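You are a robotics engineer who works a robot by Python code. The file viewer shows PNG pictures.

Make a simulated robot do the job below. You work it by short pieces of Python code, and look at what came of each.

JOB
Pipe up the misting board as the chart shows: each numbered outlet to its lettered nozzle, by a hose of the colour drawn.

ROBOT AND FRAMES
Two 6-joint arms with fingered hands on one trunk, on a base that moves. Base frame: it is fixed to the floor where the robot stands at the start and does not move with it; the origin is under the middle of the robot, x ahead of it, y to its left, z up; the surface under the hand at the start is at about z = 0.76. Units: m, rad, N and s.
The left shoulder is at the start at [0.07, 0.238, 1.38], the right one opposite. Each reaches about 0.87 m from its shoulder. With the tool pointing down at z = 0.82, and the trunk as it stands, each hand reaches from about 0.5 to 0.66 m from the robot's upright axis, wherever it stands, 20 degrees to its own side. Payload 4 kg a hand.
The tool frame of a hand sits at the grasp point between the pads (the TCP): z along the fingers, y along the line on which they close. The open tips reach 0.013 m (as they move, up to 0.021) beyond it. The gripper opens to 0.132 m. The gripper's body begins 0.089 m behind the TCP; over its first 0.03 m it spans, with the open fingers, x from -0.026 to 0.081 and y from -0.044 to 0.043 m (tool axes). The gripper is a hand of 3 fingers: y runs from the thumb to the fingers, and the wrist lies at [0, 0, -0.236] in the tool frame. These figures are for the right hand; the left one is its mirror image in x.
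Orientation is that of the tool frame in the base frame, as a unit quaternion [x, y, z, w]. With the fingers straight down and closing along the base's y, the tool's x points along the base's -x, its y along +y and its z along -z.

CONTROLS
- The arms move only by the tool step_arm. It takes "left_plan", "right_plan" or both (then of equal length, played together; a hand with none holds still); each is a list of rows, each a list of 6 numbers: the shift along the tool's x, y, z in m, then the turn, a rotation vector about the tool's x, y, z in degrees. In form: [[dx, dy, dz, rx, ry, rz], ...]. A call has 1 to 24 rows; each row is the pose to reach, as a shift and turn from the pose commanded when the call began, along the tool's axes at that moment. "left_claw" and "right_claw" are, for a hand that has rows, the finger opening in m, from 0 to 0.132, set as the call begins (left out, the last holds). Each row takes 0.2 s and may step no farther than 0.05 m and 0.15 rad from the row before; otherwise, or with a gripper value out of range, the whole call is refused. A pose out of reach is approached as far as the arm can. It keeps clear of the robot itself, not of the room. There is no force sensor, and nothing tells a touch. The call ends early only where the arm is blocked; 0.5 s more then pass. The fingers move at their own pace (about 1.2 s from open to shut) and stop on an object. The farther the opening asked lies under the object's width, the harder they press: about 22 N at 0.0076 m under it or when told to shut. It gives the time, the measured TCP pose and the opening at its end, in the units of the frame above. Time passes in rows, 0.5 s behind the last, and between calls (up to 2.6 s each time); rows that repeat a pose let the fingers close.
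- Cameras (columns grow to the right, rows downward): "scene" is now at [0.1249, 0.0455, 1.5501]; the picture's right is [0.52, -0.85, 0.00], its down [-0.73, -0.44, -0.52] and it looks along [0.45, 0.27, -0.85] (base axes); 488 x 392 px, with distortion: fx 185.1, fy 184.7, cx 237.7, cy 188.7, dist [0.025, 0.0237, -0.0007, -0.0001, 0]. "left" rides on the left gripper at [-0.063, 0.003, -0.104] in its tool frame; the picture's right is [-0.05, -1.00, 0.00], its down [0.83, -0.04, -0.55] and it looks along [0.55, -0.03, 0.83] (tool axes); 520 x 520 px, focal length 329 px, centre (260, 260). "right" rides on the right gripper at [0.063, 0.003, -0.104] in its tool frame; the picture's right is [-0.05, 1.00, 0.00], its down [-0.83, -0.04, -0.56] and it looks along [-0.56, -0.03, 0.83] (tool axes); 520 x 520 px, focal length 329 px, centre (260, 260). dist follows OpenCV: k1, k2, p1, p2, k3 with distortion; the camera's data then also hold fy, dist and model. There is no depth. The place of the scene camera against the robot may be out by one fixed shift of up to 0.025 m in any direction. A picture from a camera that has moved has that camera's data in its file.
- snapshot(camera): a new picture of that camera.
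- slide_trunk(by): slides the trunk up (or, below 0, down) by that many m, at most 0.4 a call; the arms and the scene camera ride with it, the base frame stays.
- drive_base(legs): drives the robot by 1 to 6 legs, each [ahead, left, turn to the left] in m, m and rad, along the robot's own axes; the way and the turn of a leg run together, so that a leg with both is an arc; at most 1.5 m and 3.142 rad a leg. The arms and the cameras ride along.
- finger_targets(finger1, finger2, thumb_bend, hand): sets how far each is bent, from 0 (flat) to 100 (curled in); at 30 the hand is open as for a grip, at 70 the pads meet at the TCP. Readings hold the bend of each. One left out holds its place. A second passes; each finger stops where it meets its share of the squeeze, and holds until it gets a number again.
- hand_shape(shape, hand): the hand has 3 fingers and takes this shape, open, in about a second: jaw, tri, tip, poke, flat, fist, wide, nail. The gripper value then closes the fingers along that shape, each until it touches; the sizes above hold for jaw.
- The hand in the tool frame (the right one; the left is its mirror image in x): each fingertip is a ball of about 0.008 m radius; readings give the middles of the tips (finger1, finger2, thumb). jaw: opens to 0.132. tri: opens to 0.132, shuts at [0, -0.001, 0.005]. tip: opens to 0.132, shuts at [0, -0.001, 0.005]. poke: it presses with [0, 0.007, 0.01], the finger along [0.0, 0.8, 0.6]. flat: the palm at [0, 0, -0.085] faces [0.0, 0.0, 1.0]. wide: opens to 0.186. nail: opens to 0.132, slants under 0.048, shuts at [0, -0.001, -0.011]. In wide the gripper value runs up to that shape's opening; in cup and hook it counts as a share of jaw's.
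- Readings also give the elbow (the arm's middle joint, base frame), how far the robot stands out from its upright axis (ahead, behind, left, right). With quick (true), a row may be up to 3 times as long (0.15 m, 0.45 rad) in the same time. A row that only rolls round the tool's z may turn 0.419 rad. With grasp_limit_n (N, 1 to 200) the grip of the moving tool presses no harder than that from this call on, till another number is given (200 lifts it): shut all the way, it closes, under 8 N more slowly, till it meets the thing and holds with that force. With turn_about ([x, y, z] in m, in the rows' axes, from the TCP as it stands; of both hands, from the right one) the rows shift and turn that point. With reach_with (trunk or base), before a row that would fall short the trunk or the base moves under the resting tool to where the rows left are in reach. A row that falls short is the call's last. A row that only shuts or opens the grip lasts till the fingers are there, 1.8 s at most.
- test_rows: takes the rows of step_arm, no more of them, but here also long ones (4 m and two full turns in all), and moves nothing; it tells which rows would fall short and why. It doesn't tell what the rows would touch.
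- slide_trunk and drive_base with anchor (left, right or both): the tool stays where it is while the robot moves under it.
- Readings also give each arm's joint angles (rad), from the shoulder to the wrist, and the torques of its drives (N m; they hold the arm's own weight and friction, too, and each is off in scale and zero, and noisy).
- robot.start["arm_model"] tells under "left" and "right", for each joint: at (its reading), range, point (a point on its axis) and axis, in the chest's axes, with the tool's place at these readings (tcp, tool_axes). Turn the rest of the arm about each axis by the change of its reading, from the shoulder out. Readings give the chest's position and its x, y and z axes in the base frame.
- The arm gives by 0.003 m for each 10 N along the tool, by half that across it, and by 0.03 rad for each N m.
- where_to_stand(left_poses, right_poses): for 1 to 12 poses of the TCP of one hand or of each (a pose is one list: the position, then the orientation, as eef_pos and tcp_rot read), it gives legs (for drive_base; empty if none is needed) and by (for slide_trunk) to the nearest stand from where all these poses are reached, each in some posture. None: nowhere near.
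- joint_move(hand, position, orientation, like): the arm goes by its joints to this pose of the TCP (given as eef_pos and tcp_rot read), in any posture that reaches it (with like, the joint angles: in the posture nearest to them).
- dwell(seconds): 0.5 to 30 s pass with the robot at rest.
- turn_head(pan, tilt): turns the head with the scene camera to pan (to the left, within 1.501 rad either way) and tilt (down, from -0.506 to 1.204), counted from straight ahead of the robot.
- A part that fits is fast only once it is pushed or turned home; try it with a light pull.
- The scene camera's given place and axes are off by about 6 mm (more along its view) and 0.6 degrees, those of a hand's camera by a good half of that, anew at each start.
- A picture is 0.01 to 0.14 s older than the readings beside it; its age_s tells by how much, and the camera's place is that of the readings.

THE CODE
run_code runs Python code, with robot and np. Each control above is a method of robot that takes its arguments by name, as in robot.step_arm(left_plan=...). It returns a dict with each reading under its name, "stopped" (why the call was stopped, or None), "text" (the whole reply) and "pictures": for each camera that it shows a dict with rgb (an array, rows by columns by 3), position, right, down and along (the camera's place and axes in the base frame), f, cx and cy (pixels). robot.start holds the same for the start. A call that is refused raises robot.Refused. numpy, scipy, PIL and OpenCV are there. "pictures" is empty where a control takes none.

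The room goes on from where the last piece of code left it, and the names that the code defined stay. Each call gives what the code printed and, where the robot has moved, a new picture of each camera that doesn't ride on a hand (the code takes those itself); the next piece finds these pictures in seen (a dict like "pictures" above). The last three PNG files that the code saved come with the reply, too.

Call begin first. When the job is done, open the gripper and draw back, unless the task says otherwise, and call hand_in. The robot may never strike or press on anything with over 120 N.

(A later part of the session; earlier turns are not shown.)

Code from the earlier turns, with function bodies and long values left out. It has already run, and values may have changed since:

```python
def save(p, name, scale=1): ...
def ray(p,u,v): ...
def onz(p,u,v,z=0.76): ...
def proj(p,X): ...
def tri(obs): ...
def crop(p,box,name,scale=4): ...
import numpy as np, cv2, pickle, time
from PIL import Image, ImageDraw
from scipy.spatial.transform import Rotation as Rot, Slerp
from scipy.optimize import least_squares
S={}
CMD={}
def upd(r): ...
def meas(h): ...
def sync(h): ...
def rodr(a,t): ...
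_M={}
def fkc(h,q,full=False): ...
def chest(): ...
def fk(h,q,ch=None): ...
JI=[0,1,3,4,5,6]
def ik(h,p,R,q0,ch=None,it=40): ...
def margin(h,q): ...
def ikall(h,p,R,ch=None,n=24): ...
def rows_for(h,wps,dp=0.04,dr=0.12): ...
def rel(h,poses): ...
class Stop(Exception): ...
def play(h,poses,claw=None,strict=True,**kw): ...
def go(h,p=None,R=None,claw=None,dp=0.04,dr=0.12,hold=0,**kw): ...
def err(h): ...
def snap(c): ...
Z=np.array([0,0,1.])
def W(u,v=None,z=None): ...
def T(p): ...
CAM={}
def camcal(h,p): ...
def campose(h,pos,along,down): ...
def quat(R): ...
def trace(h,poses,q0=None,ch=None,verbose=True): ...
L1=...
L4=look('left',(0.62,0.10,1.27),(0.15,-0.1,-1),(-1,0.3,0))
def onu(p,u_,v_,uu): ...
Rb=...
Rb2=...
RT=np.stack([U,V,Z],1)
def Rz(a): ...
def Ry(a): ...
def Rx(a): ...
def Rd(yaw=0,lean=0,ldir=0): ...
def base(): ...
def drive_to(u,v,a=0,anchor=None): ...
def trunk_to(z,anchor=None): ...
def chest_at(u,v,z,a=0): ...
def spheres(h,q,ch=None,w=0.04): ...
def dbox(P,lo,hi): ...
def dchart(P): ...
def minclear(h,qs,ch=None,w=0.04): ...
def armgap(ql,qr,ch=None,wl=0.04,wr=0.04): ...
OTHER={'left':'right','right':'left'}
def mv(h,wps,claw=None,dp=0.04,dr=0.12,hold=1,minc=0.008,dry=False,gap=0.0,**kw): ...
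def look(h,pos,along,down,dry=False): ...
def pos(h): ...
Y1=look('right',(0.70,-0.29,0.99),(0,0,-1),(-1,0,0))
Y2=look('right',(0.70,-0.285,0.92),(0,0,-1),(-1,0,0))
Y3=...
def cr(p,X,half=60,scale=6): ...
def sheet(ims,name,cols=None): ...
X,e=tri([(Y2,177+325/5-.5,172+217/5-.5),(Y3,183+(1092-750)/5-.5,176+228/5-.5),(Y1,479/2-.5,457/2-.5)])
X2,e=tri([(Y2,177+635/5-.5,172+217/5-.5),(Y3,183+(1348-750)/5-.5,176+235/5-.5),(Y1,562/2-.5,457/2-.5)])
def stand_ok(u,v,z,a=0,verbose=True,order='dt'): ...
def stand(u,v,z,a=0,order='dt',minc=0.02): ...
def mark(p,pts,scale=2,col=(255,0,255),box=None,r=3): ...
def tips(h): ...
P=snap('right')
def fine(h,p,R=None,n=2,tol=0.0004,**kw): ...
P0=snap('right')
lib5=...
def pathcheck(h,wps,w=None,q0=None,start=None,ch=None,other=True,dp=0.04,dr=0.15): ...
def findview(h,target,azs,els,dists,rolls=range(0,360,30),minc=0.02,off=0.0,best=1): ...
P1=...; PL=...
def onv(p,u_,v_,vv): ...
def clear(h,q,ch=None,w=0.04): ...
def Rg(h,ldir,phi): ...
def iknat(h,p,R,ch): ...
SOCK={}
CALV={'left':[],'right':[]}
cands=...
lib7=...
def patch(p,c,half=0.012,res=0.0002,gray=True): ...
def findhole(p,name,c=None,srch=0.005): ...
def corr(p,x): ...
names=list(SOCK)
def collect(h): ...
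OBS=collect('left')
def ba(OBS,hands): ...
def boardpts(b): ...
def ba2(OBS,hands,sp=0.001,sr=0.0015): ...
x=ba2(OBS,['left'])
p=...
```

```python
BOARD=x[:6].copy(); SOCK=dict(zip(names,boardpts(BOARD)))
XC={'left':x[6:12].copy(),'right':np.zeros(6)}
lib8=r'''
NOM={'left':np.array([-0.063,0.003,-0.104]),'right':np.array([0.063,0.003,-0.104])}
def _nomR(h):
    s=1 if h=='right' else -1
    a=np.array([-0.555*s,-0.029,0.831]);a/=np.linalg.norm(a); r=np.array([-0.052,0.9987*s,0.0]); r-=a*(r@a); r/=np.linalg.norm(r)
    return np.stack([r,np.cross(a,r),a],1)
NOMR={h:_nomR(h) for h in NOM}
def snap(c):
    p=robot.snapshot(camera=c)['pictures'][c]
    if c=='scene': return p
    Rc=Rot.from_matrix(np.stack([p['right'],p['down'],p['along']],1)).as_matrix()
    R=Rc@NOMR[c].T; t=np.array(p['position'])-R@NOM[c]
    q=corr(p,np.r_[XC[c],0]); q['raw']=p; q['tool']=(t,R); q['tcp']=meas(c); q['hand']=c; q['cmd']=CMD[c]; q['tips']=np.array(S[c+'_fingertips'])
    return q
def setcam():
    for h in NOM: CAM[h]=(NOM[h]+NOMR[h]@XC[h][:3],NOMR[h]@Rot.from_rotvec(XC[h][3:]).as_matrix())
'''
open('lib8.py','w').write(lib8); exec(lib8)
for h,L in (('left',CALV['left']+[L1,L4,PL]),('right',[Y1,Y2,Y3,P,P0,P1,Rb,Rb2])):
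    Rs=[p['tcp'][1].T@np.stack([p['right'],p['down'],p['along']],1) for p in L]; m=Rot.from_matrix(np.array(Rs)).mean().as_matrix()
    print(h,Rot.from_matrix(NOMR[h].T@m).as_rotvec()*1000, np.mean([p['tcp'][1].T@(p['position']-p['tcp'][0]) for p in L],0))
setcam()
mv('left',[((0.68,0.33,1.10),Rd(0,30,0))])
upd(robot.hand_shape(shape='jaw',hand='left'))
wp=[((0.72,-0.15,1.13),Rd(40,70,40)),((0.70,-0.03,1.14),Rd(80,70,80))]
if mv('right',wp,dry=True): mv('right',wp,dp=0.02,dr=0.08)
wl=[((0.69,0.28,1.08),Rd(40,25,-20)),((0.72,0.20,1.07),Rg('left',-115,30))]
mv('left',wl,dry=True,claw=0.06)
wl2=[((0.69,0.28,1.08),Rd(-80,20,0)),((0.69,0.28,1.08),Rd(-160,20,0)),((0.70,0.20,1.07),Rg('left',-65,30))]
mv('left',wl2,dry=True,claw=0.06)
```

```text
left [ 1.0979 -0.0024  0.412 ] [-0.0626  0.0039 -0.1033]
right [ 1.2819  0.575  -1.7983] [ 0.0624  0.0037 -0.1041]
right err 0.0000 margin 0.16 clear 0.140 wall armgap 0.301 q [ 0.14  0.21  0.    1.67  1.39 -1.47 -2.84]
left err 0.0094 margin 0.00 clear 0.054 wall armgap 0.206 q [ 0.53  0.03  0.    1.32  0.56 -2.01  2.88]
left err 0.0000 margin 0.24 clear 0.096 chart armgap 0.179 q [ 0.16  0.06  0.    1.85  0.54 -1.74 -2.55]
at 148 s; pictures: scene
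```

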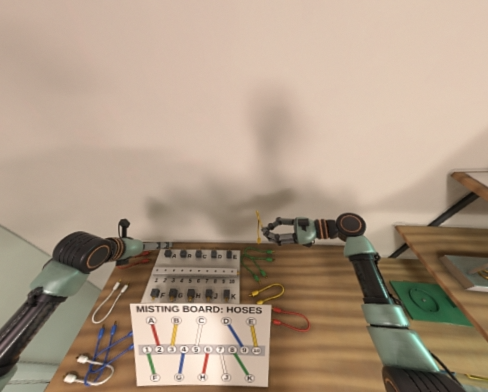

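```python
mv('left',[((0.70,0.22,1.04),Rd(0,25,-40))],claw=0.09)
mv('left',[((0.72,0.16,1.02),Rg('left',-135,25))],dry=True)
mv('left',[((0.74,0.14,1.0),Rg('left',-110,25))],dry=True)
mv('left',[((0.74,0.14,1.02),Rg('left',-135,15))],dry=True)
vs=findview('left',(0.73,-0.02,1.06),[130,150,110],[10,20,30],[0.22,0.26],rolls=[180,210,150,240,120,270,90],best=8)
for v in vs: print({k:np.round(v[k],3) for k in v if k!='R'})
```

```text
left err 0.0000 margin 0.06 clear 0.033 wall armgap 0.162 q [ 0.6  -0.13  0.    1.07  0.24 -1.95  2.49]
left err 0.0000 margin 0.11 clear 0.050 wall armgap 0.166 q [ 0.53 -0.12  0.    1.11  0.32 -1.77  2.9 ]
left err 0.0000 margin 0.14 clear 0.041 wall armgap 0.145 q [ 0.59 -0.23  0.    1.11  0.02 -1.87  2.5 ]
{'p': array([0.666, 0.047, 1.077]), 'az': np.int64(130), 'el': np.int64(10), 'd': np.float64(0.22), 'roll': np.int64(90), 'q': array([ 0.093, -0.029,  0.   ,  1.401,  1.415, -1.462, -1.586]), 'margin': np.float64(0.307), 'clear': np.float64(0.044), 'gap': np.float64(0.045)}
{'p': array([0.647, 0.022, 1.074]), 'az': np.int64(150), 'el': np.int64(10), 'd': np.float64(0.22), 'roll': np.int64(120), 'q': array([-0.232, -0.32 ,  0.   ,  1.892,  0.787, -1.261, -1.739]), 'margin': np.float64(0.036), 'clear': np.float64(0.054), 'gap': np.float64(0.027)}
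{'p': array([0.647, 0.021, 1.077]), 'az': np.int64(150), 'el': np.int64(10), 'd': np.float64(0.22), 'roll': np.int64(90), 'q': array([-0.215, -0.192,  0.   ,  1.701,  1.273, -1.145, -1.556]), 'margin': np.float64(0.109), 'clear': np.float64(0.032), 'gap': np.float64(0.033)}
{'p': array([0.704, 0.069, 1.076]), 'az': np.int64(110), 'el': np.int64(10), 'd': np.float64(0.22), 'roll': np.int64(270), 'q': array([-0.315, -0.301,  0.   ,  1.771,  1.19 , -0.685,  1.417]), 'margin': np.float64(0.1), 'clear': np.float64(0.033), 'gap': np.float64(0.065)}
{'p': array([0.693, 0.065, 1.077]), 'az': np.int64(110), 'el': np.int64(10), 'd': np.float64(0.22), 'roll': np.int64(90), 'q': array([ 0.502, -0.001,  0.   ,  0.831,  1.375, -1.782, -1.799]), 'margin': np.float64(0.225), 'clear': np.float64(0.043), 'gap': np.float64(0.058)}
{'p': array([0.669, 0.044, 1.093]), 'az': np.int64(130), 'el': np.int64(20), 'd': np.float64(0.22), 'roll': np.int64(90), 'q': array([ 0.104, -0.06 ,  0.   ,  1.541,  1.228, -1.519, -1.328]), 'margin': np.float64(0.323), 'clear': np.float64(0.078), 'gap': np.float64(0.031)}
{'p': array([0.651, 0.019, 1.093]), 'az': np.int64(150), 'el': np.int64(20), 'd': np.float64(0.22), 'roll': np.int64(90), 'q': array([-0.197, -0.248,  0.   ,  1.833,  1.012, -1.243, -1.259]), 'margin': np.float64(0.124), 'clear': np.float64(0.068), 'gap': np.float64(0.018)}
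{'p': array([0.695, 0.061, 1.093]), 'az': np.int64(110), 'el': np.int64(20), 'd': np.float64(0.22), 'roll': np.int64(90), 'q': array([ 0.467, -0.025,  0.   ,  1.044,  1.247, -1.806, -1.554]), 'margin': np.float64(0.202), 'clear': np.float64(0.069), 'gap': np.float64(0.045)}
at 150 s; pictures: scene
```

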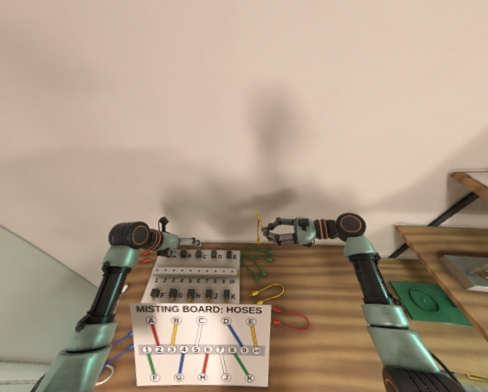

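```python
mv('left',[((0.75,0.12,1.0),Rg('left',-115,28))],hold=3); H1=snap('left')
mv('left',[((0.69,0.07,1.0),Rg('left',-115,28))],hold=3); H2=snap('left'); HR=snap('right')
sheet([mark(p,[],1) for p in (H1,H2,HR)],'a.png')
```

```text
at 154 s; pictures: scene, a.png
```

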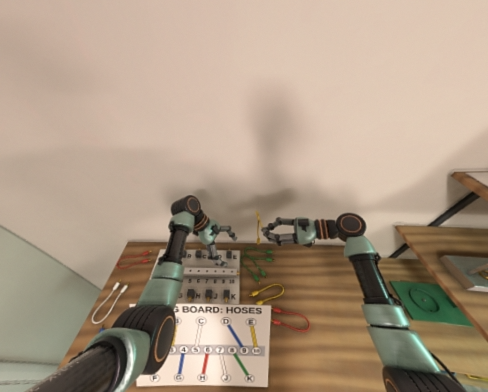

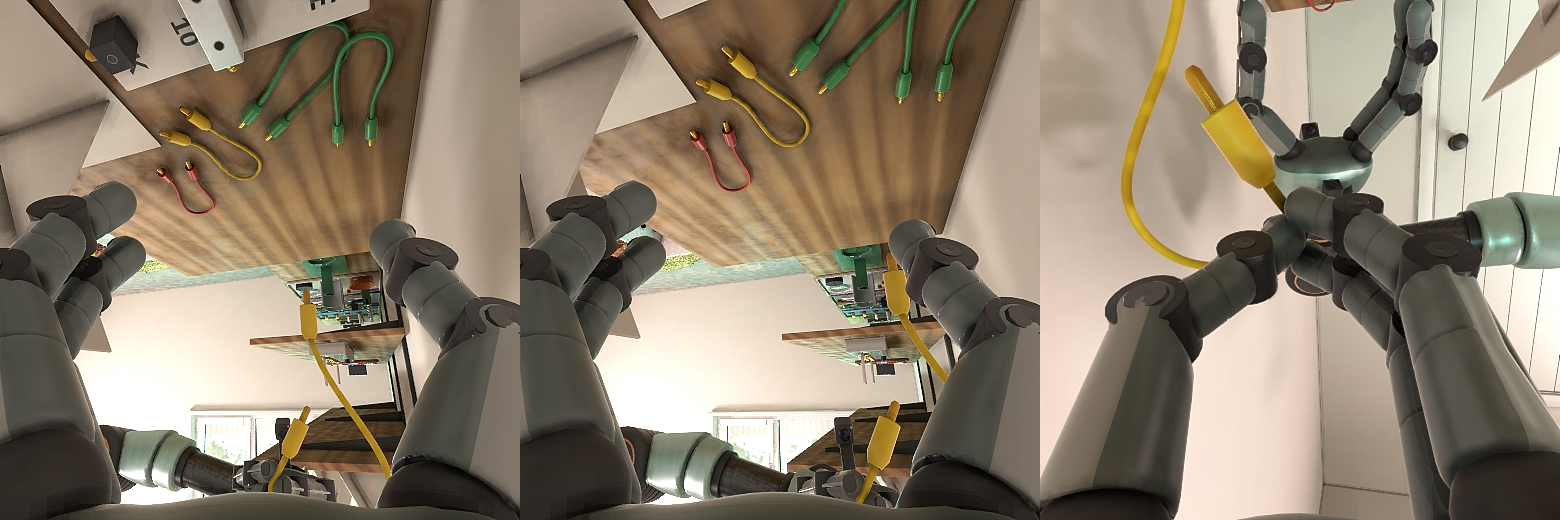

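```python
lib9=r'''
from scipy.ndimage import map_coordinates, gaussian_filter
BODY=[(-0.028,0.004),(-0.022,0.007),(0,0.007)]; PIN=[(0,0.003),(0.0118,0.003),(0.0138,0.0014)]
_an=np.linspace(0,2*np.pi,48,endpoint=False)
def perp(a):
    e=np.cross(a,[1,0,0] if abs(a[0])<0.8 else [0,1,0]); e/=np.linalg.norm(e); return e,np.cross(a,e)
def ringpts(c,a,prof,e=None):
    e1,e2=perp(a) if e is None else e; cs=np.outer(np.cos(_an),e1)+np.outer(np.sin(_an),e2)
    return np.concatenate([c+s*a+r*cs for s,r in prof])
def contour(p,c,a,step=2.0):
    """c,a in base frame; returns points, normals, part"""
    H=[cv2.convexHull(proj(p,ringpts(c,a,pr)).astype(np.float32))[:,0] for pr in(BODY,PIN)]; out=[]
    rear=proj(p,c-0.028*a)[0]; hose=cv2.convexHull(proj(p,ringpts(c,a,[(-0.028,0.0035),(-0.04,0.005)])).astype(np.float32))
    for k,h in enumerate(H):
        ce=h.mean(0); q=np.vstack([h,h[:1]]); L=np.r_[0,np.cumsum(np.linalg.norm(np.diff(q,axis=0),axis=1))]
        for t in np.arange(0,L[-1],step):
            i=min(np.searchsorted(L,t,'right')-1,len(h)-1); d=q[i+1]-q[i]; l=np.linalg.norm(d)
            if l<1e-6: continue
            x=q[i]+d*(t-L[i])/l; n=np.array([d[1],-d[0]])/l; n*=np.sign(n@(x-ce))
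            if cv2.pointPolygonTest(H[1-k],(float(x[0]),float(x[1])),True)>-2: continue
            if k==0 and cv2.pointPolygonTest(hose,(float(x[0]),float(x[1])),True)>-0.5: continue
            out.append((*x,*n,k))
    return np.array(out)
def colprob(rgb,col):
    hsv=cv2.cvtColor(np.ascontiguousarray(rgb),cv2.COLOR_RGB2HSV_FULL).astype(float); H=hsv[...,0]*360/256;Sa=hsv[...,1]/255;Vv=hsv[...,2]/255
    sg=lambda x:1/(1+np.exp(-np.clip(x,-30,30)))
    hd=lambda h0:np.abs((H-h0+180)%360-180)
    if col=='yellow': return sg((12-hd(48))/1.5)*sg((Sa-0.55)/0.04)*sg((Vv-0.2)/0.04)
    if col=='gold': return sg((15-hd(42))/1.5)*sg((Sa-0.62)/0.04)*sg((Vv-0.15)/0.04)
    if col=='red': return sg((16-hd(0))/2)*sg((Sa-0.45)/0.04)*sg((Vv-0.15)/0.04)
    if col=='green': return sg((38-hd(122))/3)*sg((Sa-0.36)/0.04)*sg((Vv-0.08)/0.02)
    if col=='blue': return sg((25-hd(225))/3)*sg((Sa-0.3)/0.04)*sg((Vv-0.12)/0.03)
    if col=='white': return sg((0.3-Sa)/0.04)*sg((Vv-0.45)/0.05)*sg((45-hd(35))/6+np.where(Sa<0.06,8,0))
def _prep(p,col):
    k='_'+col
    if k not in p: p[k]=(colprob(p['rgb'],col),colprob(p['rgb'],'gold'),gaussian_filter(p['rgb'].astype(float),(0.6,0.6,0)))
    return p[k]
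def edges(p,c,a,col,win):
    C=contour(p,c,a)
    if len(C)==0: return np.zeros((0,6))
    pb,pg,im=_prep(p,col); ts=np.arange(-win-3,win+3.01,0.25); X=C[:,None,:2]+ts[None,:,None]*C[:,None,2:4]
    ok=(X.min((1,2))>1)&(X.max((1,2))<518); co=[X[...,1],X[...,0]]
    I=np.stack([map_coordinates(im[...,k],co,order=1) for k in range(3)],-1)
    F=np.where(C[:,4:5]==0,map_coordinates(pb,co,order=1),map_coordinates(pg,co,order=1))
    g=np.linalg.norm(I[:,4:]-I[:,:-4],axis=2)[:,10:-10]; n=g.shape[1]; t=ts[12:12+n]
    fin=(F[:,0:n]+F[:,5:5+n])/2; fout=(F[:,19:19+n]+F[:,24:24+n])/2
    if col=='white': fout=np.where(C[:,4:5]==0,fout*0.4,fout)
    sc=np.minimum(g,40)*(0.05+fin)*(1.05-fout)*np.exp(-0.5*(t/win)**2); j=sc.argmax(1); i=np.arange(len(C))
    for _ in range(4):
        j=np.where((j<n-1)&(g[i,np.minimum(j+1,n-1)]>g[i,j]),j+1,np.where((j>0)&(g[i,np.maximum(j-1,0)]>g[i,j]),j-1,j))
    w=fin[i,j]*(1-fout[i,j])*np.minimum(g[i,j]/15,1)*ok
    E=np.c_[C[:,:2]+t[j][:,None]*C[:,2:4],C[:,2:5],w]
    return E[w>0.2]
def fitplug(views,c,a,col,wins=(7,5,3,2,1.5),prior=None):
    """c,a in table frame (front-face centre, axis toward pin tip). prior(c,a)->residuals"""
    c=W(c); a=W(a)/np.linalg.norm(a)
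    for win in wins:
        Es=[edges(p,c,a,col,win) for p in views]; e=perp(a)
        def un(x):
            an=a+x[3]*e[0]+x[4]*e[1]; return c+x[:3],an/np.linalg.norm(an)
        def f(x):
            cc,aa=un(x); r=[]; e1=e[0]-aa*(e[0]@aa); e1/=np.linalg.norm(e1); ee=(e1,np.cross(aa,e1))
            for p,E in zip(views,Es):
                for k,pr in enumerate((BODY,PIN)):
                    Ek=E[E[:,4]==k]
                    if len(Ek): r.append(((proj(p,ringpts(cc,aa,pr,ee))@Ek[:,2:4].T).max(0)-(Ek[:,:2]*Ek[:,2:4]).sum(1))*np.sqrt(Ek[:,5]))
            r.append(x/np.array([.02,.02,.02,.5,.5]))
            if prior: r.append(prior(T(cc),T(aa)))
            return np.concatenate(r)
        s=least_squares(f,np.zeros(5),loss='soft_l1',f_scale=0.4*max(1,win/2),x_scale=[.001]*3+[.03]*2); c,a=un(s.x)
    n=sum(len(E) for E in Es); info=dict(n=[len(E) for E in Es],med=round(float(np.median(np.abs(s.fun[:max(n,1)]))),2))
    return T(c),T(a),info
def show(p,c,a,half=70,scale=3,pts=(),ctr=None):
    m=proj(p,W(np.array(c)-0.006*np.array(a) if ctr is None else ctr))[0]; x0,y0=int(m[0])-half,int(m[1])-half
    im=Image.fromarray(p['rgb']).crop((x0,y0,x0+2*half,y0+2*half)).resize((int(2*half*scale),)*2,Image.BICUBIC); d=ImageDraw.Draw(im)
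    if c is not None:
        for q in contour(p,W(c),W(a),3.0):
            x,y=(q[:2]+0.5-[x0,y0])*scale; d.ellipse([x-1,y-1,x+1,y+1],fill=(255,0,255))
    for X in pts:
        x,y=(proj(p,W(X))[0]+0.5-[x0,y0])*scale; x=int(x);y=int(y); d.line([x-5,y,x+5,y],fill=(0,255,255)); d.line([x,y-5,x,y+5],fill=(0,255,255))
    return im
def fromclicks(tipobs,rearobs):
    t=T(tri(tipobs)[0]); r=T(tri(rearobs)[0]); a=(t-r)/np.linalg.norm(t-r); return (t+r)/2+0.007*a,a
def tilt(a): return np.degrees(np.arccos(-a[2])).round(1),np.degrees(np.arctan2(a[1],a[0])).round(0)
'''
open('lib9.py','w').write(lib9); exec(lib9)
c,a=fromclicks([(H1,307,290),(H2,891-520,255)],[(H1,310,341),(H2,903-520,315)]); print(c,a)
t0=time.time(); c,a,info=fitplug([H1,H2],c,a,'yellow'); print(c,a,tilt(a),info,time.time()-t0)
sheet([show(p,c,a,50,5) for p in (H1,H2)],'a.png'); print(pos('right'))
```

```text
[ 0.74   -0.0111  1.0015] [-0.0216 -0.2743 -0.9614]
[ 0.7389 -0.0128  1.0004] [-0.014  -0.09   -0.9958] (np.float64(5.2), np.float64(-99.0)) {'n': [52, 65], 'med': 0.47} 2.029905080795288
[ 0.6993 -0.0325  1.139 ]
at 154 s; pictures: a.png
```

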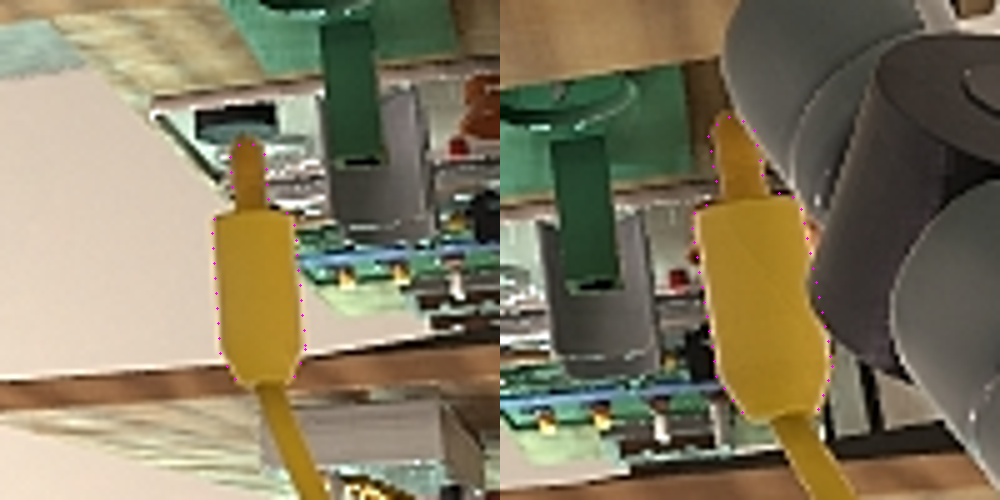

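```python
lib10=r'''
def align(a,b):
    v=np.cross(a,b); s=np.linalg.norm(v)
    return np.eye(3) if s<1e-9 else Rot.from_rotvec(v/s*np.arctan2(s,a@b)).as_matrix()
GP=np.array([0,0.002,0.0047])
def grasp_pose(h,c,a,ldir,phi,s=-0.015):
    R=align(-Z,W(a))@Rg(h,ldir,phi); return T(W(np.array(c)+s*np.array(a))-R@GP),R
def dirv(d): return np.array([np.cos(np.radians(d)),np.sin(np.radians(d)),0])
def intool(p,c,a):
    t,R=p['tool']; return R.T@(W(c)-t),R.T@W(a)
def toworld(p,ct,at):
    t,R=p['tool']; return T(t+R@ct),T(R@at)
def drift(p): return T(p['tool'][0]-p['cmd'][0])
'''
open('lib10.py','w').write(lib10); exec(lib10)
print(drift(H1),drift(H2))
off=(drift(H1)+drift(H2))/2
g,R=grasp_pose('left',c,a,-115,25)
mv('left',[(g-off-0.05*dirv(-115),R)],claw=0.04,hold=2); H3=snap('left')
c,a,info=fitplug([H1,H2,H3],c,a,'yellow',wins=(4,2,1.5)); print(c,a,tilt(a),info)
g,R=grasp_pose('left',c,a,-115,25)
mv('left',[(g-off,R)],dp=0.012,hold=2); H4=snap('left'); HR=snap('right')
c4,a4,info=fitplug([H4],c,a,'yellow',wins=(4,2,1.5)); print(c4,a4,info, intool(H4,c4,a4))
sheet([show(H3,c,a,110,2.5),show(H4,c,a,110,2.5,pts=[T(t) for t in tips('left')]),mark(HR,[],550/520)],'a.png')
```

```text
[0.0006 0.0323 0.0107] [0.0054 0.029  0.0169]
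[ 0.7388 -0.0162  0.9986] [-0.0104 -0.0652 -0.9978] (np.float64(3.8), np.float64(-99.0)) {'n': [51, 66, 71], 'med': 0.55}
left err 0.0035 margin 0.00 clear 0.023 wall armgap 0.028 q [ 0.73 -0.4   0.    0.68  0.2  -1.51  2.96]
Traceback (most recent call last):
  File "code35", line 23, in <module>
    mv('left',[(g-off,R)],dp=0.012,hold=2); H4=snap('left'); HR=snap('right')
    ~~^^^^^^^^^^^^^^^^^^^^^^^^^^^^^^^^^^^^
Stop: plan refused
at 156 s; pictures: scene
```

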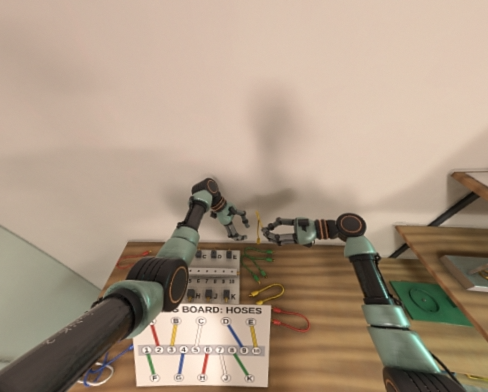

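```python
for p in CALV['left'][:0]+[H1,H2,H3]:
    print(drift(p),np.degrees(Rot.from_matrix(p['tool'][1]@p['cmd'][1].T).as_rotvec()))
print(err('left'),err('right'))
r=go('left'); print(r['text'])
```

```text
[0.0006 0.0323 0.0107] [-7.9896 -1.8014  3.5707]
[0.0054 0.029  0.0169] [-7.7875 -1.9633  3.7045]
[0.0096 0.0342 0.0251] [-7.6359 -1.7584  3.8812]
(array([ 1.3, 35.5, 26.4]), array([-7.61, -1.79,  3.85])) (array([-0.1, -2.8, -1. ]), array([ 0.35, -0.02,  0.12]))
t: 156.2
left_eef_pos: [0.7331, 0.2405, 1.032]
left_tcp_rot: [-0.628, 0.708, -0.241, -0.213]
left_width: 0.0394
left_shape: jaw
left_bend: [58.0, 58.0, 58.0]
left_fingertips: [[-0.0124, 0.0266, 0.0052], [0.0115, 0.0276, 0.0056], [-0.0001, -0.0292, 0.0041]]
left_joint angles: [0.681, -0.211, 0.0, 0.867, 0.487, -1.642, 2.904]
left_joint torques: [15.74, -4.47, -0.01, 6.08, 0.69, -0.19, -0.19]
left_elbow: [0.4159, 0.343, 1.2567]
right_eef_pos: [0.6831, 0.1531, 1.1391]
right_tcp_rot: [0.605, -0.55, -0.426, -0.388]
right_width: 0.0
right_shape: jaw
right_bend: [71.0, 71.0, 70.0]
right_fingertips: [[0.0114, 0.0033, 0.0057], [-0.0128, 0.0033, 0.0055], [-0.0003, -0.006, 0.0031]]
right_joint angles: [0.127, 0.218, 0.0, 1.691, 1.407, -1.463, -2.843]
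right_joint torques: [11.83, 1.45, 0.32, 6.95, 0.62, 0.39, 0.03]
right_elbow: [0.3969, -0.1561, 1.1728]
left joints allow a turn about the tool's z of: [5.76, 0.0]
trunk travel left (down, up): [-0.925, 0.015]
robot x, y, heading: [0.1832, 0.1012, 0.269]
stands out: [0.651, 0.265, 0.302, 0.363]
chest position: [0.1862, 0.1025, 1.479]
chest axes: [[0.9625, 0.2712, -0.0027], [-0.2712, 0.9625, 0.0006], [0.0028, 0.0002, 1.0]]
head pan, tilt: [0.0, 0.752]
at 156 s; pictures: scene
```

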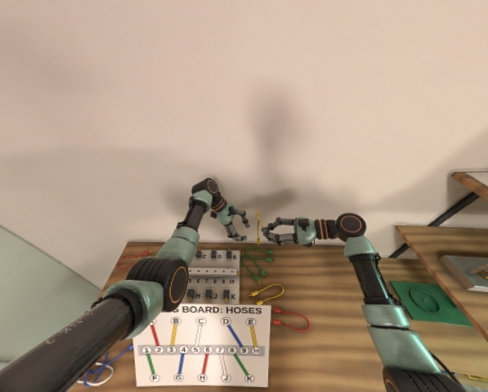

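```python
lib11=r'''
def play(h,poses,claw=None,strict=True,tol=0.008,**kw):
    r=None
    for i in range(0,len(poses),24):
        ch=poses[i:i+24]; a={h+'_plan':rel(h,ch)}
        if claw is not None and i==0: a[h+'_claw']=float(claw)
        r=upd(robot.step_arm(**a,**kw)); CMD[h]=ch[-1]; ep,er=err(h)
        short='short' in r['text']
        if r['stopped'] or short or np.linalg.norm(ep)>tol*1000 or np.linalg.norm(er)>2.5:
            print('OFF',h,r['stopped'],ep,er,[l for l in r['text'].split('\n') if 'short' in l or 'block' in l]); sync(h)
            if strict: raise Stop('move off')
            break
    return r
MARG=0.105
def mv(h,wps,claw=None,dp=0.04,dr=0.12,hold=1,minc=0.008,dry=False,gap=0.0,**kw):
    out=[];p0,R0=CMD[h]
    for p,R in wps:
        p0=p0 if p is None else W(p); R0=R0 if R is None else R; out.append((p0,R0))
    ps=rows_for(h,out,dp,dr); w,mm,qs=trace(h,ps,verbose=False)
    wd=max(S[h+'_width'],claw or 0); c=minclear(h,qs,w=wd); o=OTHER[h]; qo=S[o+'_joint angles']
    g=min(armgap(*((q,qo,None,wd,S[o+'_width']) if h=='left' else (qo,q,None,S[o+'_width'],wd))) for q in qs[::2]+qs[-1:])
    q0=np.array(S[h+'_joint angles']); mrg=min(MARG,margin(h,q0)-0.015)
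    bad=w>1e-3 or mm<mrg or c[0]<minc or g<gap
    if bad or dry: print(h,'err %.4f margin %.2f clear %.3f %s armgap %.3f'%(w,mm,c[0],c[1],g),'q',qs[-1].round(2))
    if dry: return not bad
    if bad: raise Stop('plan refused')
    return play(h,ps+[ps[-1]]*hold,claw,**kw)
def cpos(h): return T(CMD[h][0])
def rebase(h,p=None):
    """take the tracked command from a picture's pose (hand at rest, unloaded)"""
    p=p or snap(h); CMD[h]=p['tool']; p['cmd']=CMD[h]; return p
def margin(h,q):
    rng=_M[h]['rng']; m=np.minimum(q-rng[:,0],rng[:,1]-q); return m[JI].min()
'''
open('lib11.py','w').write(lib11); exec(lib11)
exec(lib5.replace("margin(h,q)<0.08","margin(h,q)<0.13").replace("r['margin']>0.03","r['margin']>min(0.11,margin(h,q0)-0.015)"))
rebase('left'); rebase('right')
mv('left',[((0.75,0.13,1.0),Rg('left',-130,25))])
mv('right',[(cpos('right')+[-0.025,0.06,-0.02],None)],dp=0.012,hold=6)
c=c+[-0.025,0.06,-0.02]
H1=snap('left')
g,R=grasp_pose('left',c,a,-130,25)
mv('left',[(g-0.05*dirv(-130)+0.02*dirv(140),R)],hold=2); H2=snap('left')
c,a,info=fitplug([H1,H2],c,a,'yellow'); print(c,a,tilt(a),info,drift(H1),drift(H2))
sheet([show(p,c,a,80,3) for p in (H1,H2)],'a.png')
g,R=grasp_pose('left',c,a,-130,25); mv('left',[(g,R)],dry=True)
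```

```text
[0.7129 0.0441 0.9778] [ 0.0039 -0.035  -0.9994] (np.float64(2.0), np.float64(-84.0)) {'n': [52, 75], 'med': 0.96} [ 0.0013 -0.0001  0.0004] [ 0.0001  0.0004 -0.0006]
left err 0.0000 margin 0.09 clear 0.034 wall armgap 0.041 q [ 0.6  -0.31  0.    0.93  0.16 -1.76  2.65]
at 162 s; pictures: scene, a.png
```

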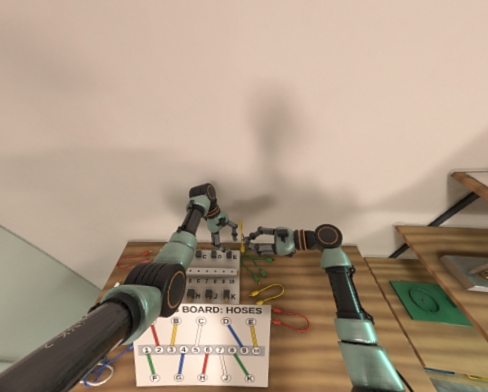

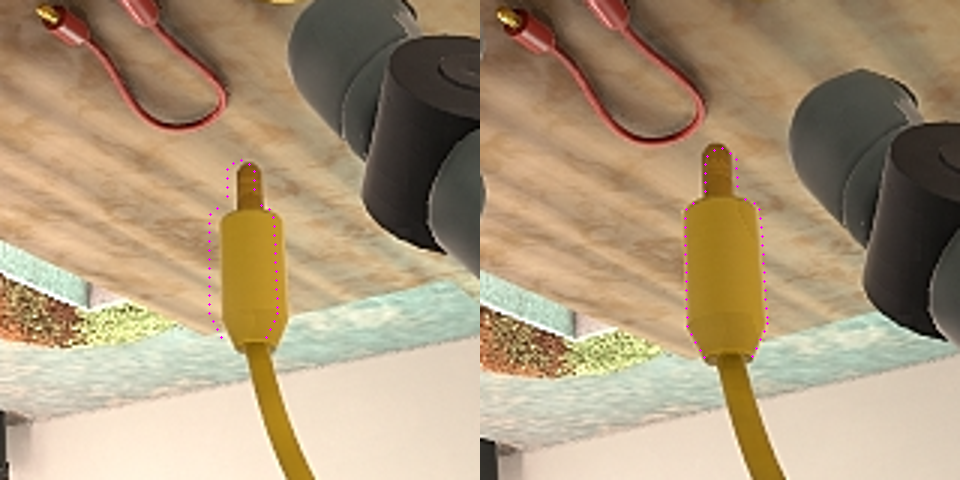

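```python
for i in range(5):
    p=snap('left'); cc,aa,info=fitplug([p],c,a,'yellow',wins=(4,2,1.5)); print(S['t'],proj(p,W(cc))[0],cc,aa,info); upd(robot.dwell(seconds=0.7))
H2=snap('left')
def recam(p,h):
    raw=p.get('raw',p); q=corr(raw,np.r_[XC[h],0]); 
    for k in list(q):
        if k.startswith('_'): del q[k]
    return q
# size from single views on the table, with axis height fixed
for nm,p in dict(Y1=Y1,Y2=Y2,Y3=Y3,P=P).items():
    q=recam(p,'right'); cc,aa,info=fitplug([q],T(X),T(X-X2)/np.linalg.norm(X-X2),'yellow'); print(nm,cc,aa,info,np.linalg.norm(W(cc)-q['position']),np.linalg.norm(X-q['position']))
```

```text
161.9 [283.4082 263.4506] [0.7104 0.0411 0.9753] [ 0.0828  0.1231 -0.9889] {'n': [79], 'med': 0.23}
162.6 [282.5829 263.4261] [0.7105 0.0417 0.9757] [ 0.0904  0.1368 -0.9865] {'n': [78], 'med': 0.24}
163.3 [282.6042 263.4392] [0.7106 0.042  0.9758] [ 0.0899  0.1341 -0.9869] {'n': [78], 'med': 0.24}
164.0 [282.605  263.4559] [0.7106 0.042  0.9757] [ 0.0761  0.1138 -0.9906] {'n': [79], 'med': 0.26}
164.7 [282.5665 263.5581] [0.7105 0.0419 0.9758] [ 0.0813  0.123  -0.9891] {'n': [78], 'med': 0.27}
Y1 [ 0.7186 -0.2818  0.7701] [ 0.0172  0.9998 -0.0124] {'n': [69], 'med': 0.21} 0.22341689409176507 0.22585146257340571
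Y2 [ 0.7172 -0.2806  0.7692] [-0.004   0.9999  0.0124] {'n': [101], 'med': 0.15} 0.15296263780440902 0.15458152714528786
Y3 [ 0.7181 -0.281   0.7695] [-0.0033  0.998   0.0632] {'n': [82], 'med': 0.23} 0.17228869551482995 0.17398470254648454
P [ 0.7175 -0.2806  0.7659] [-0.0039  0.9991 -0.0421] {'n': [143], 'med': 0.24} 0.13678225354409682 0.13490100144402933
at 165 s; pictures: scene
```

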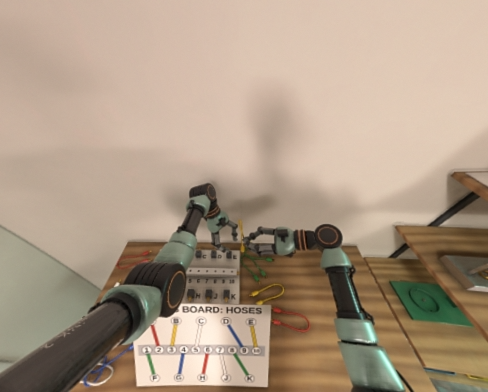

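```python
vw=[recam(p,'right') for p in (Y1,Y2,Y3,P)]; a0=(X-X2); a0[2]=0; a0/=np.linalg.norm(a0)
fits=[fitplug([q],T(X),T(a0),'yellow') for q in vw]; Es=[edges(q,W(f[0]),W(f[1]),'yellow',1.5) for q,f in zip(vw,fits)]
def shp(y): return [(-y[0],y[1]),(-y[2],0.007),(0,0.007)],[(0,y[3]),(y[4],y[3]),(y[5],y[6])]
def f(y):
    B_,P_=shp(y); r=[]; aa=Rz(y[7]*1000)@a0
    for j,(p,E) in enumerate(zip(vw,Es)):
        cc=y[9+3*j:12+3*j]
        for k,pr in enumerate((B_,P_)):
            Ek=E[E[:,4]==k]; r.append((proj(p,ringpts(cc,aa,pr))@Ek[:,2:4].T).max(0)-(Ek[:,:2]*Ek[:,2:4]).sum(1)+y[8]*1000)
    return np.concatenate(r)
y0=np.r_[0.028,0.004,0.022,0.003,0.0118,0.0138,0.0014,0,0,np.concatenate([W(f_[0]) for f_ in fits])]
s=least_squares(f,y0,loss='soft_l1',f_scale=0.3,x_scale=0.001); print((s.x[:9]*1000).round(2),np.median(np.abs(s.fun))); print(T(s.x[9:].reshape(-1,3)))
```

```text
[27.79  4.   22.03  3.02 11.77 13.85  1.56 -0.08 -0.15] 0.18729696976364235
[[ 0.7185 -0.2818  0.7698]
 [ 0.7172 -0.2806  0.7698]
 [ 0.7181 -0.2808  0.7693]
 [ 0.7176 -0.2807  0.7667]]
at 165 s; pictures: none, as the robot has not moved
```

```python
g,R=grasp_pose('left',c,-Z,-130,25)
mv('left',[(g-0.085*dirv(-130)-0.02*dirv(140),R)],claw=0.07,hold=2); upd(robot.dwell(seconds=2)); H1=snap('left')
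c,a,info=fitplug([H1,H2],c,a,'yellow'); print(c,a,tilt(a),info)
for p in (H1,H2): print(fitplug([p],c,a,'yellow',wins=(3,2,1.5)))
sheet([show(p,c,a,50,5) for p in (H1,H2)],'a.png')
```

```text
left err 0.0078 margin 0.00 clear -0.018 wall armgap 0.107 q [ 1.12 -0.19  0.    0.03  0.3  -1.39  2.53]
Traceback (most recent call last):
  File "code40", line 3, in <module>
    mv('left',[(g-0.085*dirv(-130)-0.02*dirv(140),R)],claw=0.07,hold=2); upd(robot.dwell(seconds=2)); H1=snap('left')
    ~~^^^^^^^^^^^^^^^^^^^^^^^^^^^^^^^^^^^^^^^^^^^^^^^^^^^^^^^^^^^^^^^^^
Stop: plan refused
at 165 s; pictures: none, as the robot has not moved
```

```python
mv('left',[(g-0.075*dirv(-130)+0.075*dirv(140),R)],claw=0.12,hold=2); upd(robot.dwell(seconds=2)); H1=snap('left')
c,a,info=fitplug([H1,H2],c,a,'yellow'); print(c,a,tilt(a),info)
for p in (H1,H2): print(fitplug([p],c,a,'yellow',wins=(3,2,1.5)))
sheet([show(p,c,a,50,5) for p in (H1,H2)],'a.png')
```

```text
[0.7129 0.0454 0.9785] [ 0.0101 -0.0136 -0.9999] (np.float64(1.0), np.float64(-53.0)) {'n': [72, 76], 'med': 0.5}
(array([0.7128, 0.0449, 0.9789]), array([ 0.0158,  0.0069, -0.9999]), {'n': [72], 'med': 0.49})
(array([0.7128, 0.0455, 0.978 ]), array([ 0.013 , -0.0082, -0.9999]), {'n': [77], 'med': 0.5})
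at 169 s; pictures: scene, a.png
```

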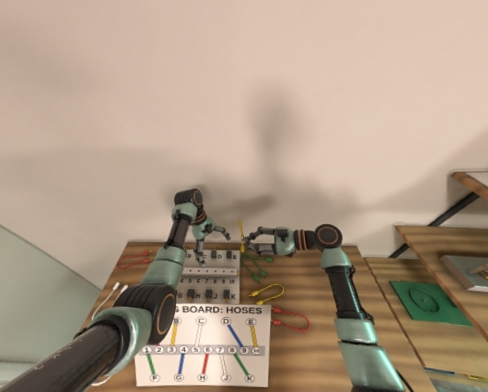

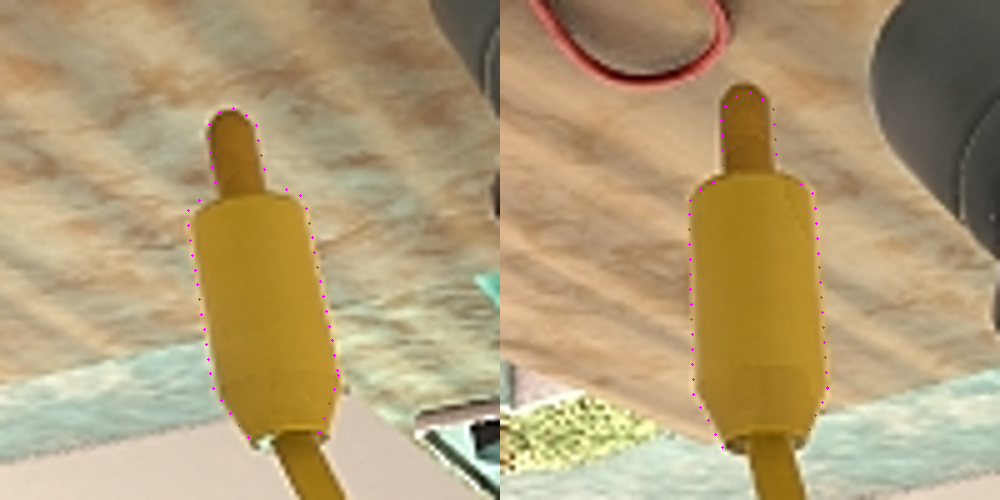

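```python
lib12=r'''
_fit1=fitplug
def fitplug1(views,c,a,col,wins=(7,5,3,2,1.5),prior=None):
    c=W(c); a=W(a)/np.linalg.norm(a)
    for win in wins:
        Es=[];e=perp(a)
        for p in views:
            E=edges(p,c,a,col,max(win,2.0)); d=proj(p,c+0.01*a)[0]-proj(p,c)[0]; d/=np.linalg.norm(d)
            E[:,5]*=1+3*(E[:,2:4]@d)**2; Es.append(E)
        def un(x):
            an=a+x[3]*e[0]+x[4]*e[1]; return c+x[:3],an/np.linalg.norm(an)
        def f(x):
            cc,aa=un(x); r=[]; e1=e[0]-aa*(e[0]@aa); e1/=np.linalg.norm(e1); ee=(e1,np.cross(aa,e1)); RP=[ringpts(cc,aa,pr,ee) for pr in(BODY,PIN)]
            for j,(p,E) in enumerate(zip(views,Es)):
                for k in(0,1):
                    Ek=E[E[:,4]==k]
                    if len(Ek): r.append((((proj(p,RP[k])+x[5+2*j:7+2*j]*1000)@Ek[:,2:4].T).max(0)-0.12-(Ek[:,:2]*Ek[:,2:4]).sum(1))*np.sqrt(Ek[:,5]))
            r.append(x[:5]/np.array([.02,.02,.02,.5,.5])); r.append(x[5:]*1000*0.7)
            if prior: r.append(prior(T(cc),T(aa)))
            return np.concatenate(r)
        s=least_squares(f,np.zeros(5+2*len(views)),loss='soft_l1',f_scale=0.5*max(1,win/2),x_scale=[.001]*3+[.03]*2+[0.001]*(2*len(views)),max_nfev=25,ftol=1e-4); c,a=un(s.x)
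    n=sum(len(E) for E in Es); r=np.abs(s.fun[:max(n,1)])
    info=dict(n=[len(E) for E in Es],med=round(float(np.median(r)),2),score=round(float(np.exp(-0.5*(r/0.6)**2).sum()),1),sh=(s.x[5:]*1000).round(1))
    return T(c),T(a),info
def fitplug(views,c,a,col,wins=(7,5,3,2,2),prior=None,multi=(-0.2,0.2)):
    best=fitplug1(views,c,a,col,wins,prior); c,a=best[:2]
    d=c-T(views[-1]['position']); d-=a*(d@a); d/=np.linalg.norm(d)
    for m in multi:
        a2=a+m*d; a2/=np.linalg.norm(a2); r=fitplug1(views,c-0.007*a+0.007*a2,a2,col,(4,3,2,2),prior)
        if r[2]['score']>best[2]['score']: best=r
    return best
'''
open('lib12.py','w').write(lib12); exec(lib12)
t0=time.time();c,a,info=fitplug([H1,H2],c,a,'yellow'); print(c,a,tilt(a),info,time.time()-t0)
for p in (H1,H2): print(fitplug([p],c,a,'yellow',wins=(3,2,1.5)))
sheet([show(p,c,a,50,5) for p in (H1,H2)],'a.png')
```

```text
[0.712  0.0438 0.9776] [ 0.0238  0.0641 -0.9977] (np.float64(3.9), np.float64(70.0)) {'n': [72, 77], 'med': 0.36, 'score': 112.8, 'sh': array([ 0.8,  0.8, -0.7, -0.7])} 0.885040283203125
(array([0.7123, 0.0437, 0.9783]), array([ 0.0258,  0.087 , -0.9959]), {'n': [72], 'med': 0.29, 'score': 60.0, 'sh': array([ 0., -0.])})
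(array([0.7114, 0.0435, 0.9765]), array([ 0.0491,  0.0874, -0.995 ]), {'n': [77], 'med': 0.26, 'score': 62.3, 'sh': array([-0., -0.])})
at 169 s; pictures: a.png
```

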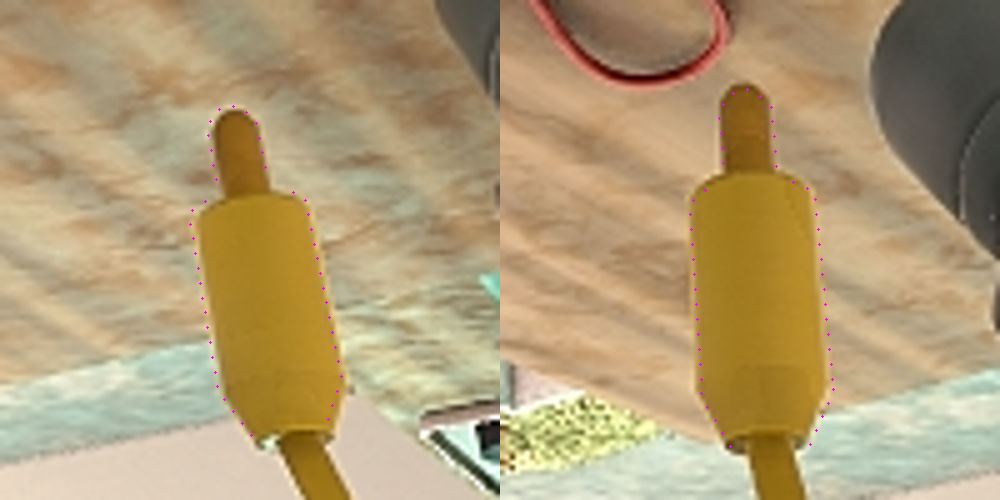

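```python
g,R=grasp_pose('left',c,a,-125,25)
ok=mv('left',[(g-0.05*dirv(-125),R),(g,R)],dry=True)
mv('left',[(g-0.05*dirv(-125),R)],claw=0.04,hold=2)
mv('left',[(g,R)],dp=0.012,hold=3); H4=snap('left'); HR=snap('right')
c4,a4,info=fitplug([H4],c,a,'yellow',wins=(4,2,1.5)); print(c4,a4,info, intool(H4,c4,a4))
sheet([show(H4,c4,a4,110,2.5,pts=[T(t) for t in tips('left')]),mark(HR,[],550/520)],'a.png')
```

```text
left err 0.0000 margin 0.04 clear 0.029 wall armgap 0.028 q [ 0.56 -0.36  0.    1.    0.03 -1.75  2.75]
left err 0.0000 margin 0.04 clear 0.035 wall armgap 0.028 q [ 0.56 -0.36  0.    1.    0.03 -1.75  2.75]
Traceback (most recent call last):
  File "code43", line 5, in <module>
    mv('left',[(g,R)],dp=0.012,hold=3); H4=snap('left'); HR=snap('right')
    ~~^^^^^^^^^^^^^^^^^^^^^^^^^^^^^^^^
Stop: plan refused
at 170 s; pictures: scene
```

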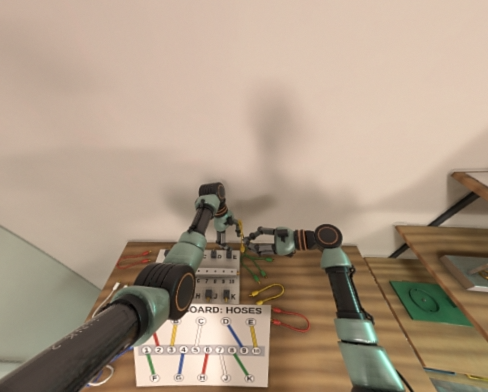

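```python
print(robot.test_rows(left_plan=rel('left',rows_for('left',[(W(g),R)])))['text'])
d=np.array([0,0.03,0]); mv('right',[(cpos('right')+d,None)],dp=0.006,hold=3); c=c+d
g,R=grasp_pose('left',c,a,-125,25)
mv('left',[(g-0.025*dirv(-125),R)],dp=0.012,hold=2); upd(robot.dwell(seconds=2)); H3=snap('left')
c3,a3,info=fitplug([H3],c,a,'yellow'); print(c3,a3,info)
c=(c+c3)/2; g,R=grasp_pose('left',c,a,-125,25)
mv('left',[(g,R)],dp=0.012,hold=3); H4=snap('left'); HR=snap('right')
c4,a4,info=fitplug([H4],c,a,'yellow',wins=(4,2,1.5)); print(c4,a4,info, intool(H4,c4,a4))
sheet([show(H4,c4,a4,110,2.5,pts=[T(t) for t in tips('left')]),mark(HR,[],550/520)],'a.png')
```

```text
left hand would fall short: row 1, 2 (row 1: the arm would meet the robot's body; short by 0.023 m and 0.0 rad; no clear posture reaches the last pose from here; it does with the base 0.0 m ahead and -0.1 to the left; it does with the tool turned by [-0.471, -0.192, 0.14] rad about the base axes; with reach_with the robot looks for a place from which the rows are in reach)
left fingertips at the last pose, as now bent (base frame): [[0.654, 0.249, 0.989], [0.647, 0.228, 0.998], [0.707, 0.218, 0.994]]
OFF left None [11.1 -3.1  0.8] [-0.25 -0.08 -0.13] ["left hand out of reach, approached as far as the arm can: row 1 (row 1: the arm would meet the robot's body; short by 0.003 m and 0.0 rad)"]
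Traceback (most recent call last):
  File "code44", line 5, in <module>
    mv('left',[(g-0.025*dirv(-125),R)],dp=0.012,hold=2); upd(robot.dwell(seconds=2)); H3=snap('left')
    ~~^^^^^^^^^^^^^^^^^^^^^^^^^^^^^^^^^^^^^^^^^^^^^^^^^
Stop: move off
at 173 s; pictures: scene
```

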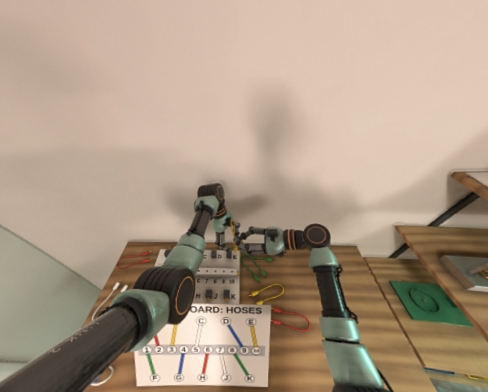

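```python
rebase('left')
print(S['left_joint angles'],armgap(S['left_joint angles'],S['right_joint angles'],None,0.04,0.0),pos('left'),g)
def test(h,wps):
    out=[];p0,R0=CMD[h]
    for p,R in wps:
        p0=p0 if p is None else W(p); R0=R0 if R is None else R; out.append((p0,R0))
    return robot.test_rows(**{h+'_plan':rel(h,out)})['text'].split('\n')[0][:170]
for d in [(0,-0.03,0),(0,-0.03,-0.06),(-0.03,0,0),(0,0,0.04),(-0.03,-0.03,-0.1),(0,-0.08,-0.1)]:
    print(d,test('left',[(cpos('left')+d,None)]))
for d in [(0,0.02,0),(0,0.05,0),(0,0.05,0.06)]:
    print(d,test('right',[(cpos('right')+d,None)]))
H3=snap('left');HR=snap('right')
sheet([mark(H3,[],1),mark(HR,[],1)],'a.png')
```

```text
[0.621, -0.262, 0.0, 0.948, 0.117, -1.759, 2.709] 0.0523582816037551 [0.7385 0.0877 0.9977] [0.7143 0.0731 0.9969]
(0, -0.03, 0) left hand would fall short: row 1 (row 1: the arm would meet the robot's body; short by 0.03 m and 0.0 rad; no clear posture reaches the last pose from here; it does with
(0, -0.03, -0.06) left hand would fall short: row 1 (row 1: the arm would meet the robot's body; short by 0.061 m and 0.0 rad; another posture of the arm reaches the last pose; with reach_
(-0.03, 0, 0) left hand would fall short: row 1 (row 1: the arm would meet the robot's body; short by 0.03 m and 0.0 rad; no clear posture reaches the last pose from here; it does with
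(0, 0, 0.04) left hand would fall short: row 1 (row 1: the arm would meet the robot's body; short by 0.039 m and 0.0 rad; no clear posture reaches the last pose from here; it does wit
(-0.03, -0.03, -0.1) left hand would fall short: row 1 (row 1: the arm would meet the robot's body; short by 0.107 m and 0.0 rad; no clear posture reaches the last pose from here; it does wit
(0, -0.08, -0.1) left hand would fall short: row 1 (row 1: the arm would meet the robot's body; short by 0.127 m and 0.0 rad; no clear posture reaches the last pose from here; it does wit
(0, 0.02, 0) every row is in reach
(0, 0.05, 0) right hand would fall short: row 1 (row 1: the arm would meet the robot's body; short by 0.023 m and 0.0 rad; the last pose is in reach with the trunk moved by -0.45 m; w
(0, 0.05, 0.06) right hand would fall short: row 1 (row 1: the arm would meet the robot's body; short by 0.042 m and 0.0 rad; the last pose is in reach with the trunk moved by -0.4 m; wi
at 173 s; pictures: scene, a.png
```

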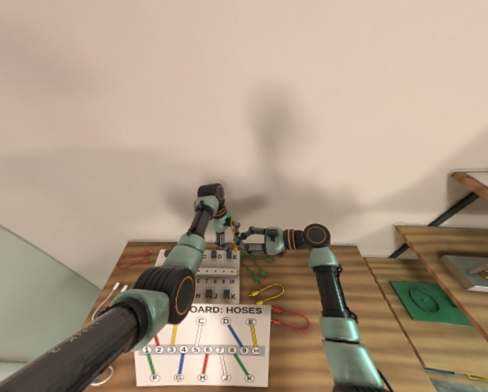

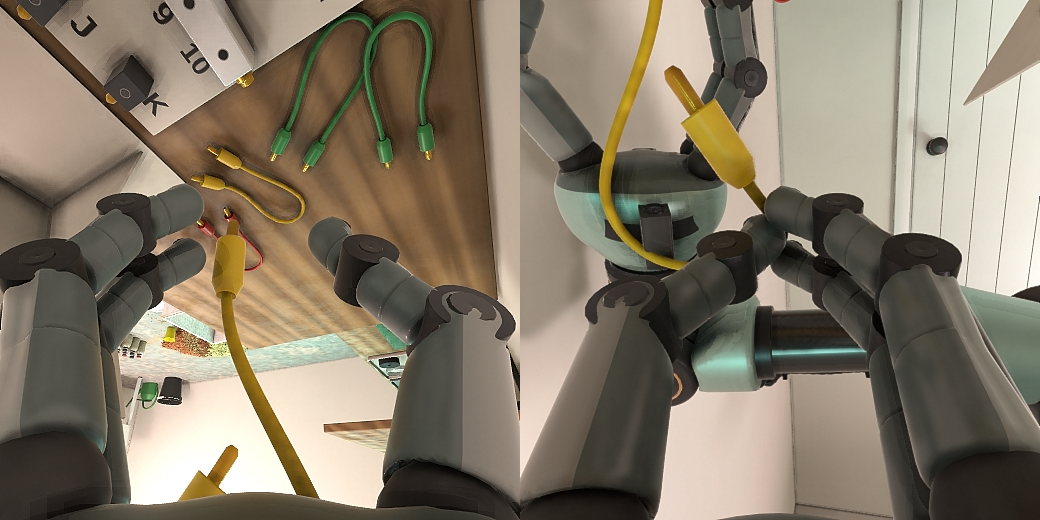

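```python
mv('left',[(cpos('left')+[-0.005,0.03,0],None)],dp=0.01,hold=2); upd(robot.dwell(seconds=1.5)); H3=snap('left')
c3,a3,info=fitplug([H3],c,a,'yellow',wins=(12,8,5,3,2)); print(c3,a3,info); c=(c+c3)/2
g,R=grasp_pose('left',c,a,-125,25); d=T(H3['tool'][0])-g; print(d)
mv('right',[(cpos('right')+d,None)],dp=0.005,hold=5); c=c+d; upd(robot.dwell(seconds=2))
H4=snap('left'); HR=snap('right')
c4,a4,info=fitplug([H4],c,a,'yellow'); print(c4,a4,info, intool(H4,c4,a4),intool(H4,c4-0.015*a4,a4))
sheet([show(H4,c4,a4,110,2.5,pts=[T(t) for t in tips('left')]),mark(HR,[],550/520)],'a.png')
```

```text
[0.712  0.0727 0.9746] [ 0.0399  0.0795 -0.996 ] {'n': [78], 'med': 0.34, 'score': 63.3, 'sh': array([-0., -0.])}
[0.0194 0.0454 0.001 ]
right err 0.0000 margin 0.09 clear 0.120 chart armgap 0.026 q [ 0.11 -0.21  0.    1.65  0.99 -1.48 -2.92]
Traceback (most recent call last):
  File "code46", line 5, in <module>
    mv('right',[(cpos('right')+d,None)],dp=0.005,hold=5); c=c+d; upd(robot.dwell(seconds=2))
    ~~^^^^^^^^^^^^^^^^^^^^^^^^^^^^^^^^^^^^^^^^^^^^^^^^^^
Stop: plan refused
at 176 s; pictures: scene
```

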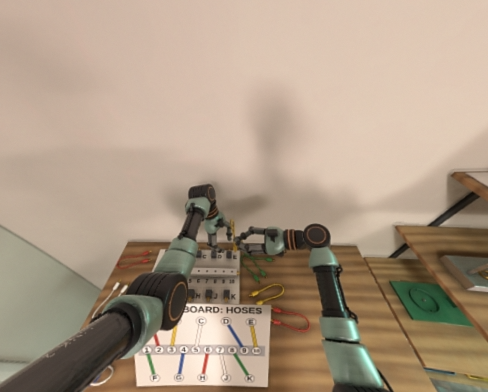

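```python
def about(h,pt,Rw,d=(0,0,0)):
    p,R=CMD[h]; P=W(pt); return (T(P+Rw@(p-P))+d,Rw@R)
for ang in (-10,10): mv('right',[about('right',c,Rz(ang),d)],dry=True)
wp=about('right',c,Rz(-10),d); print(test('right',[wp]))
```

```text
right err 0.0000 margin 0.10 clear 0.123 chart armgap 0.023 q [-0.02 -0.3   0.    1.77  0.87 -1.36 -2.87]
right err 0.0000 margin 0.01 clear 0.119 chart armgap 0.029 q [ 0.24 -0.15  0.    1.48  1.08 -1.6  -2.99]
right hand would fall short: row 1 (row 1: the arm would meet the robot's body; short by 0.032 m and 0.105 rad; the last pose is in reach with the trunk moved by -0.5 m;
at 176 s; pictures: scene
```

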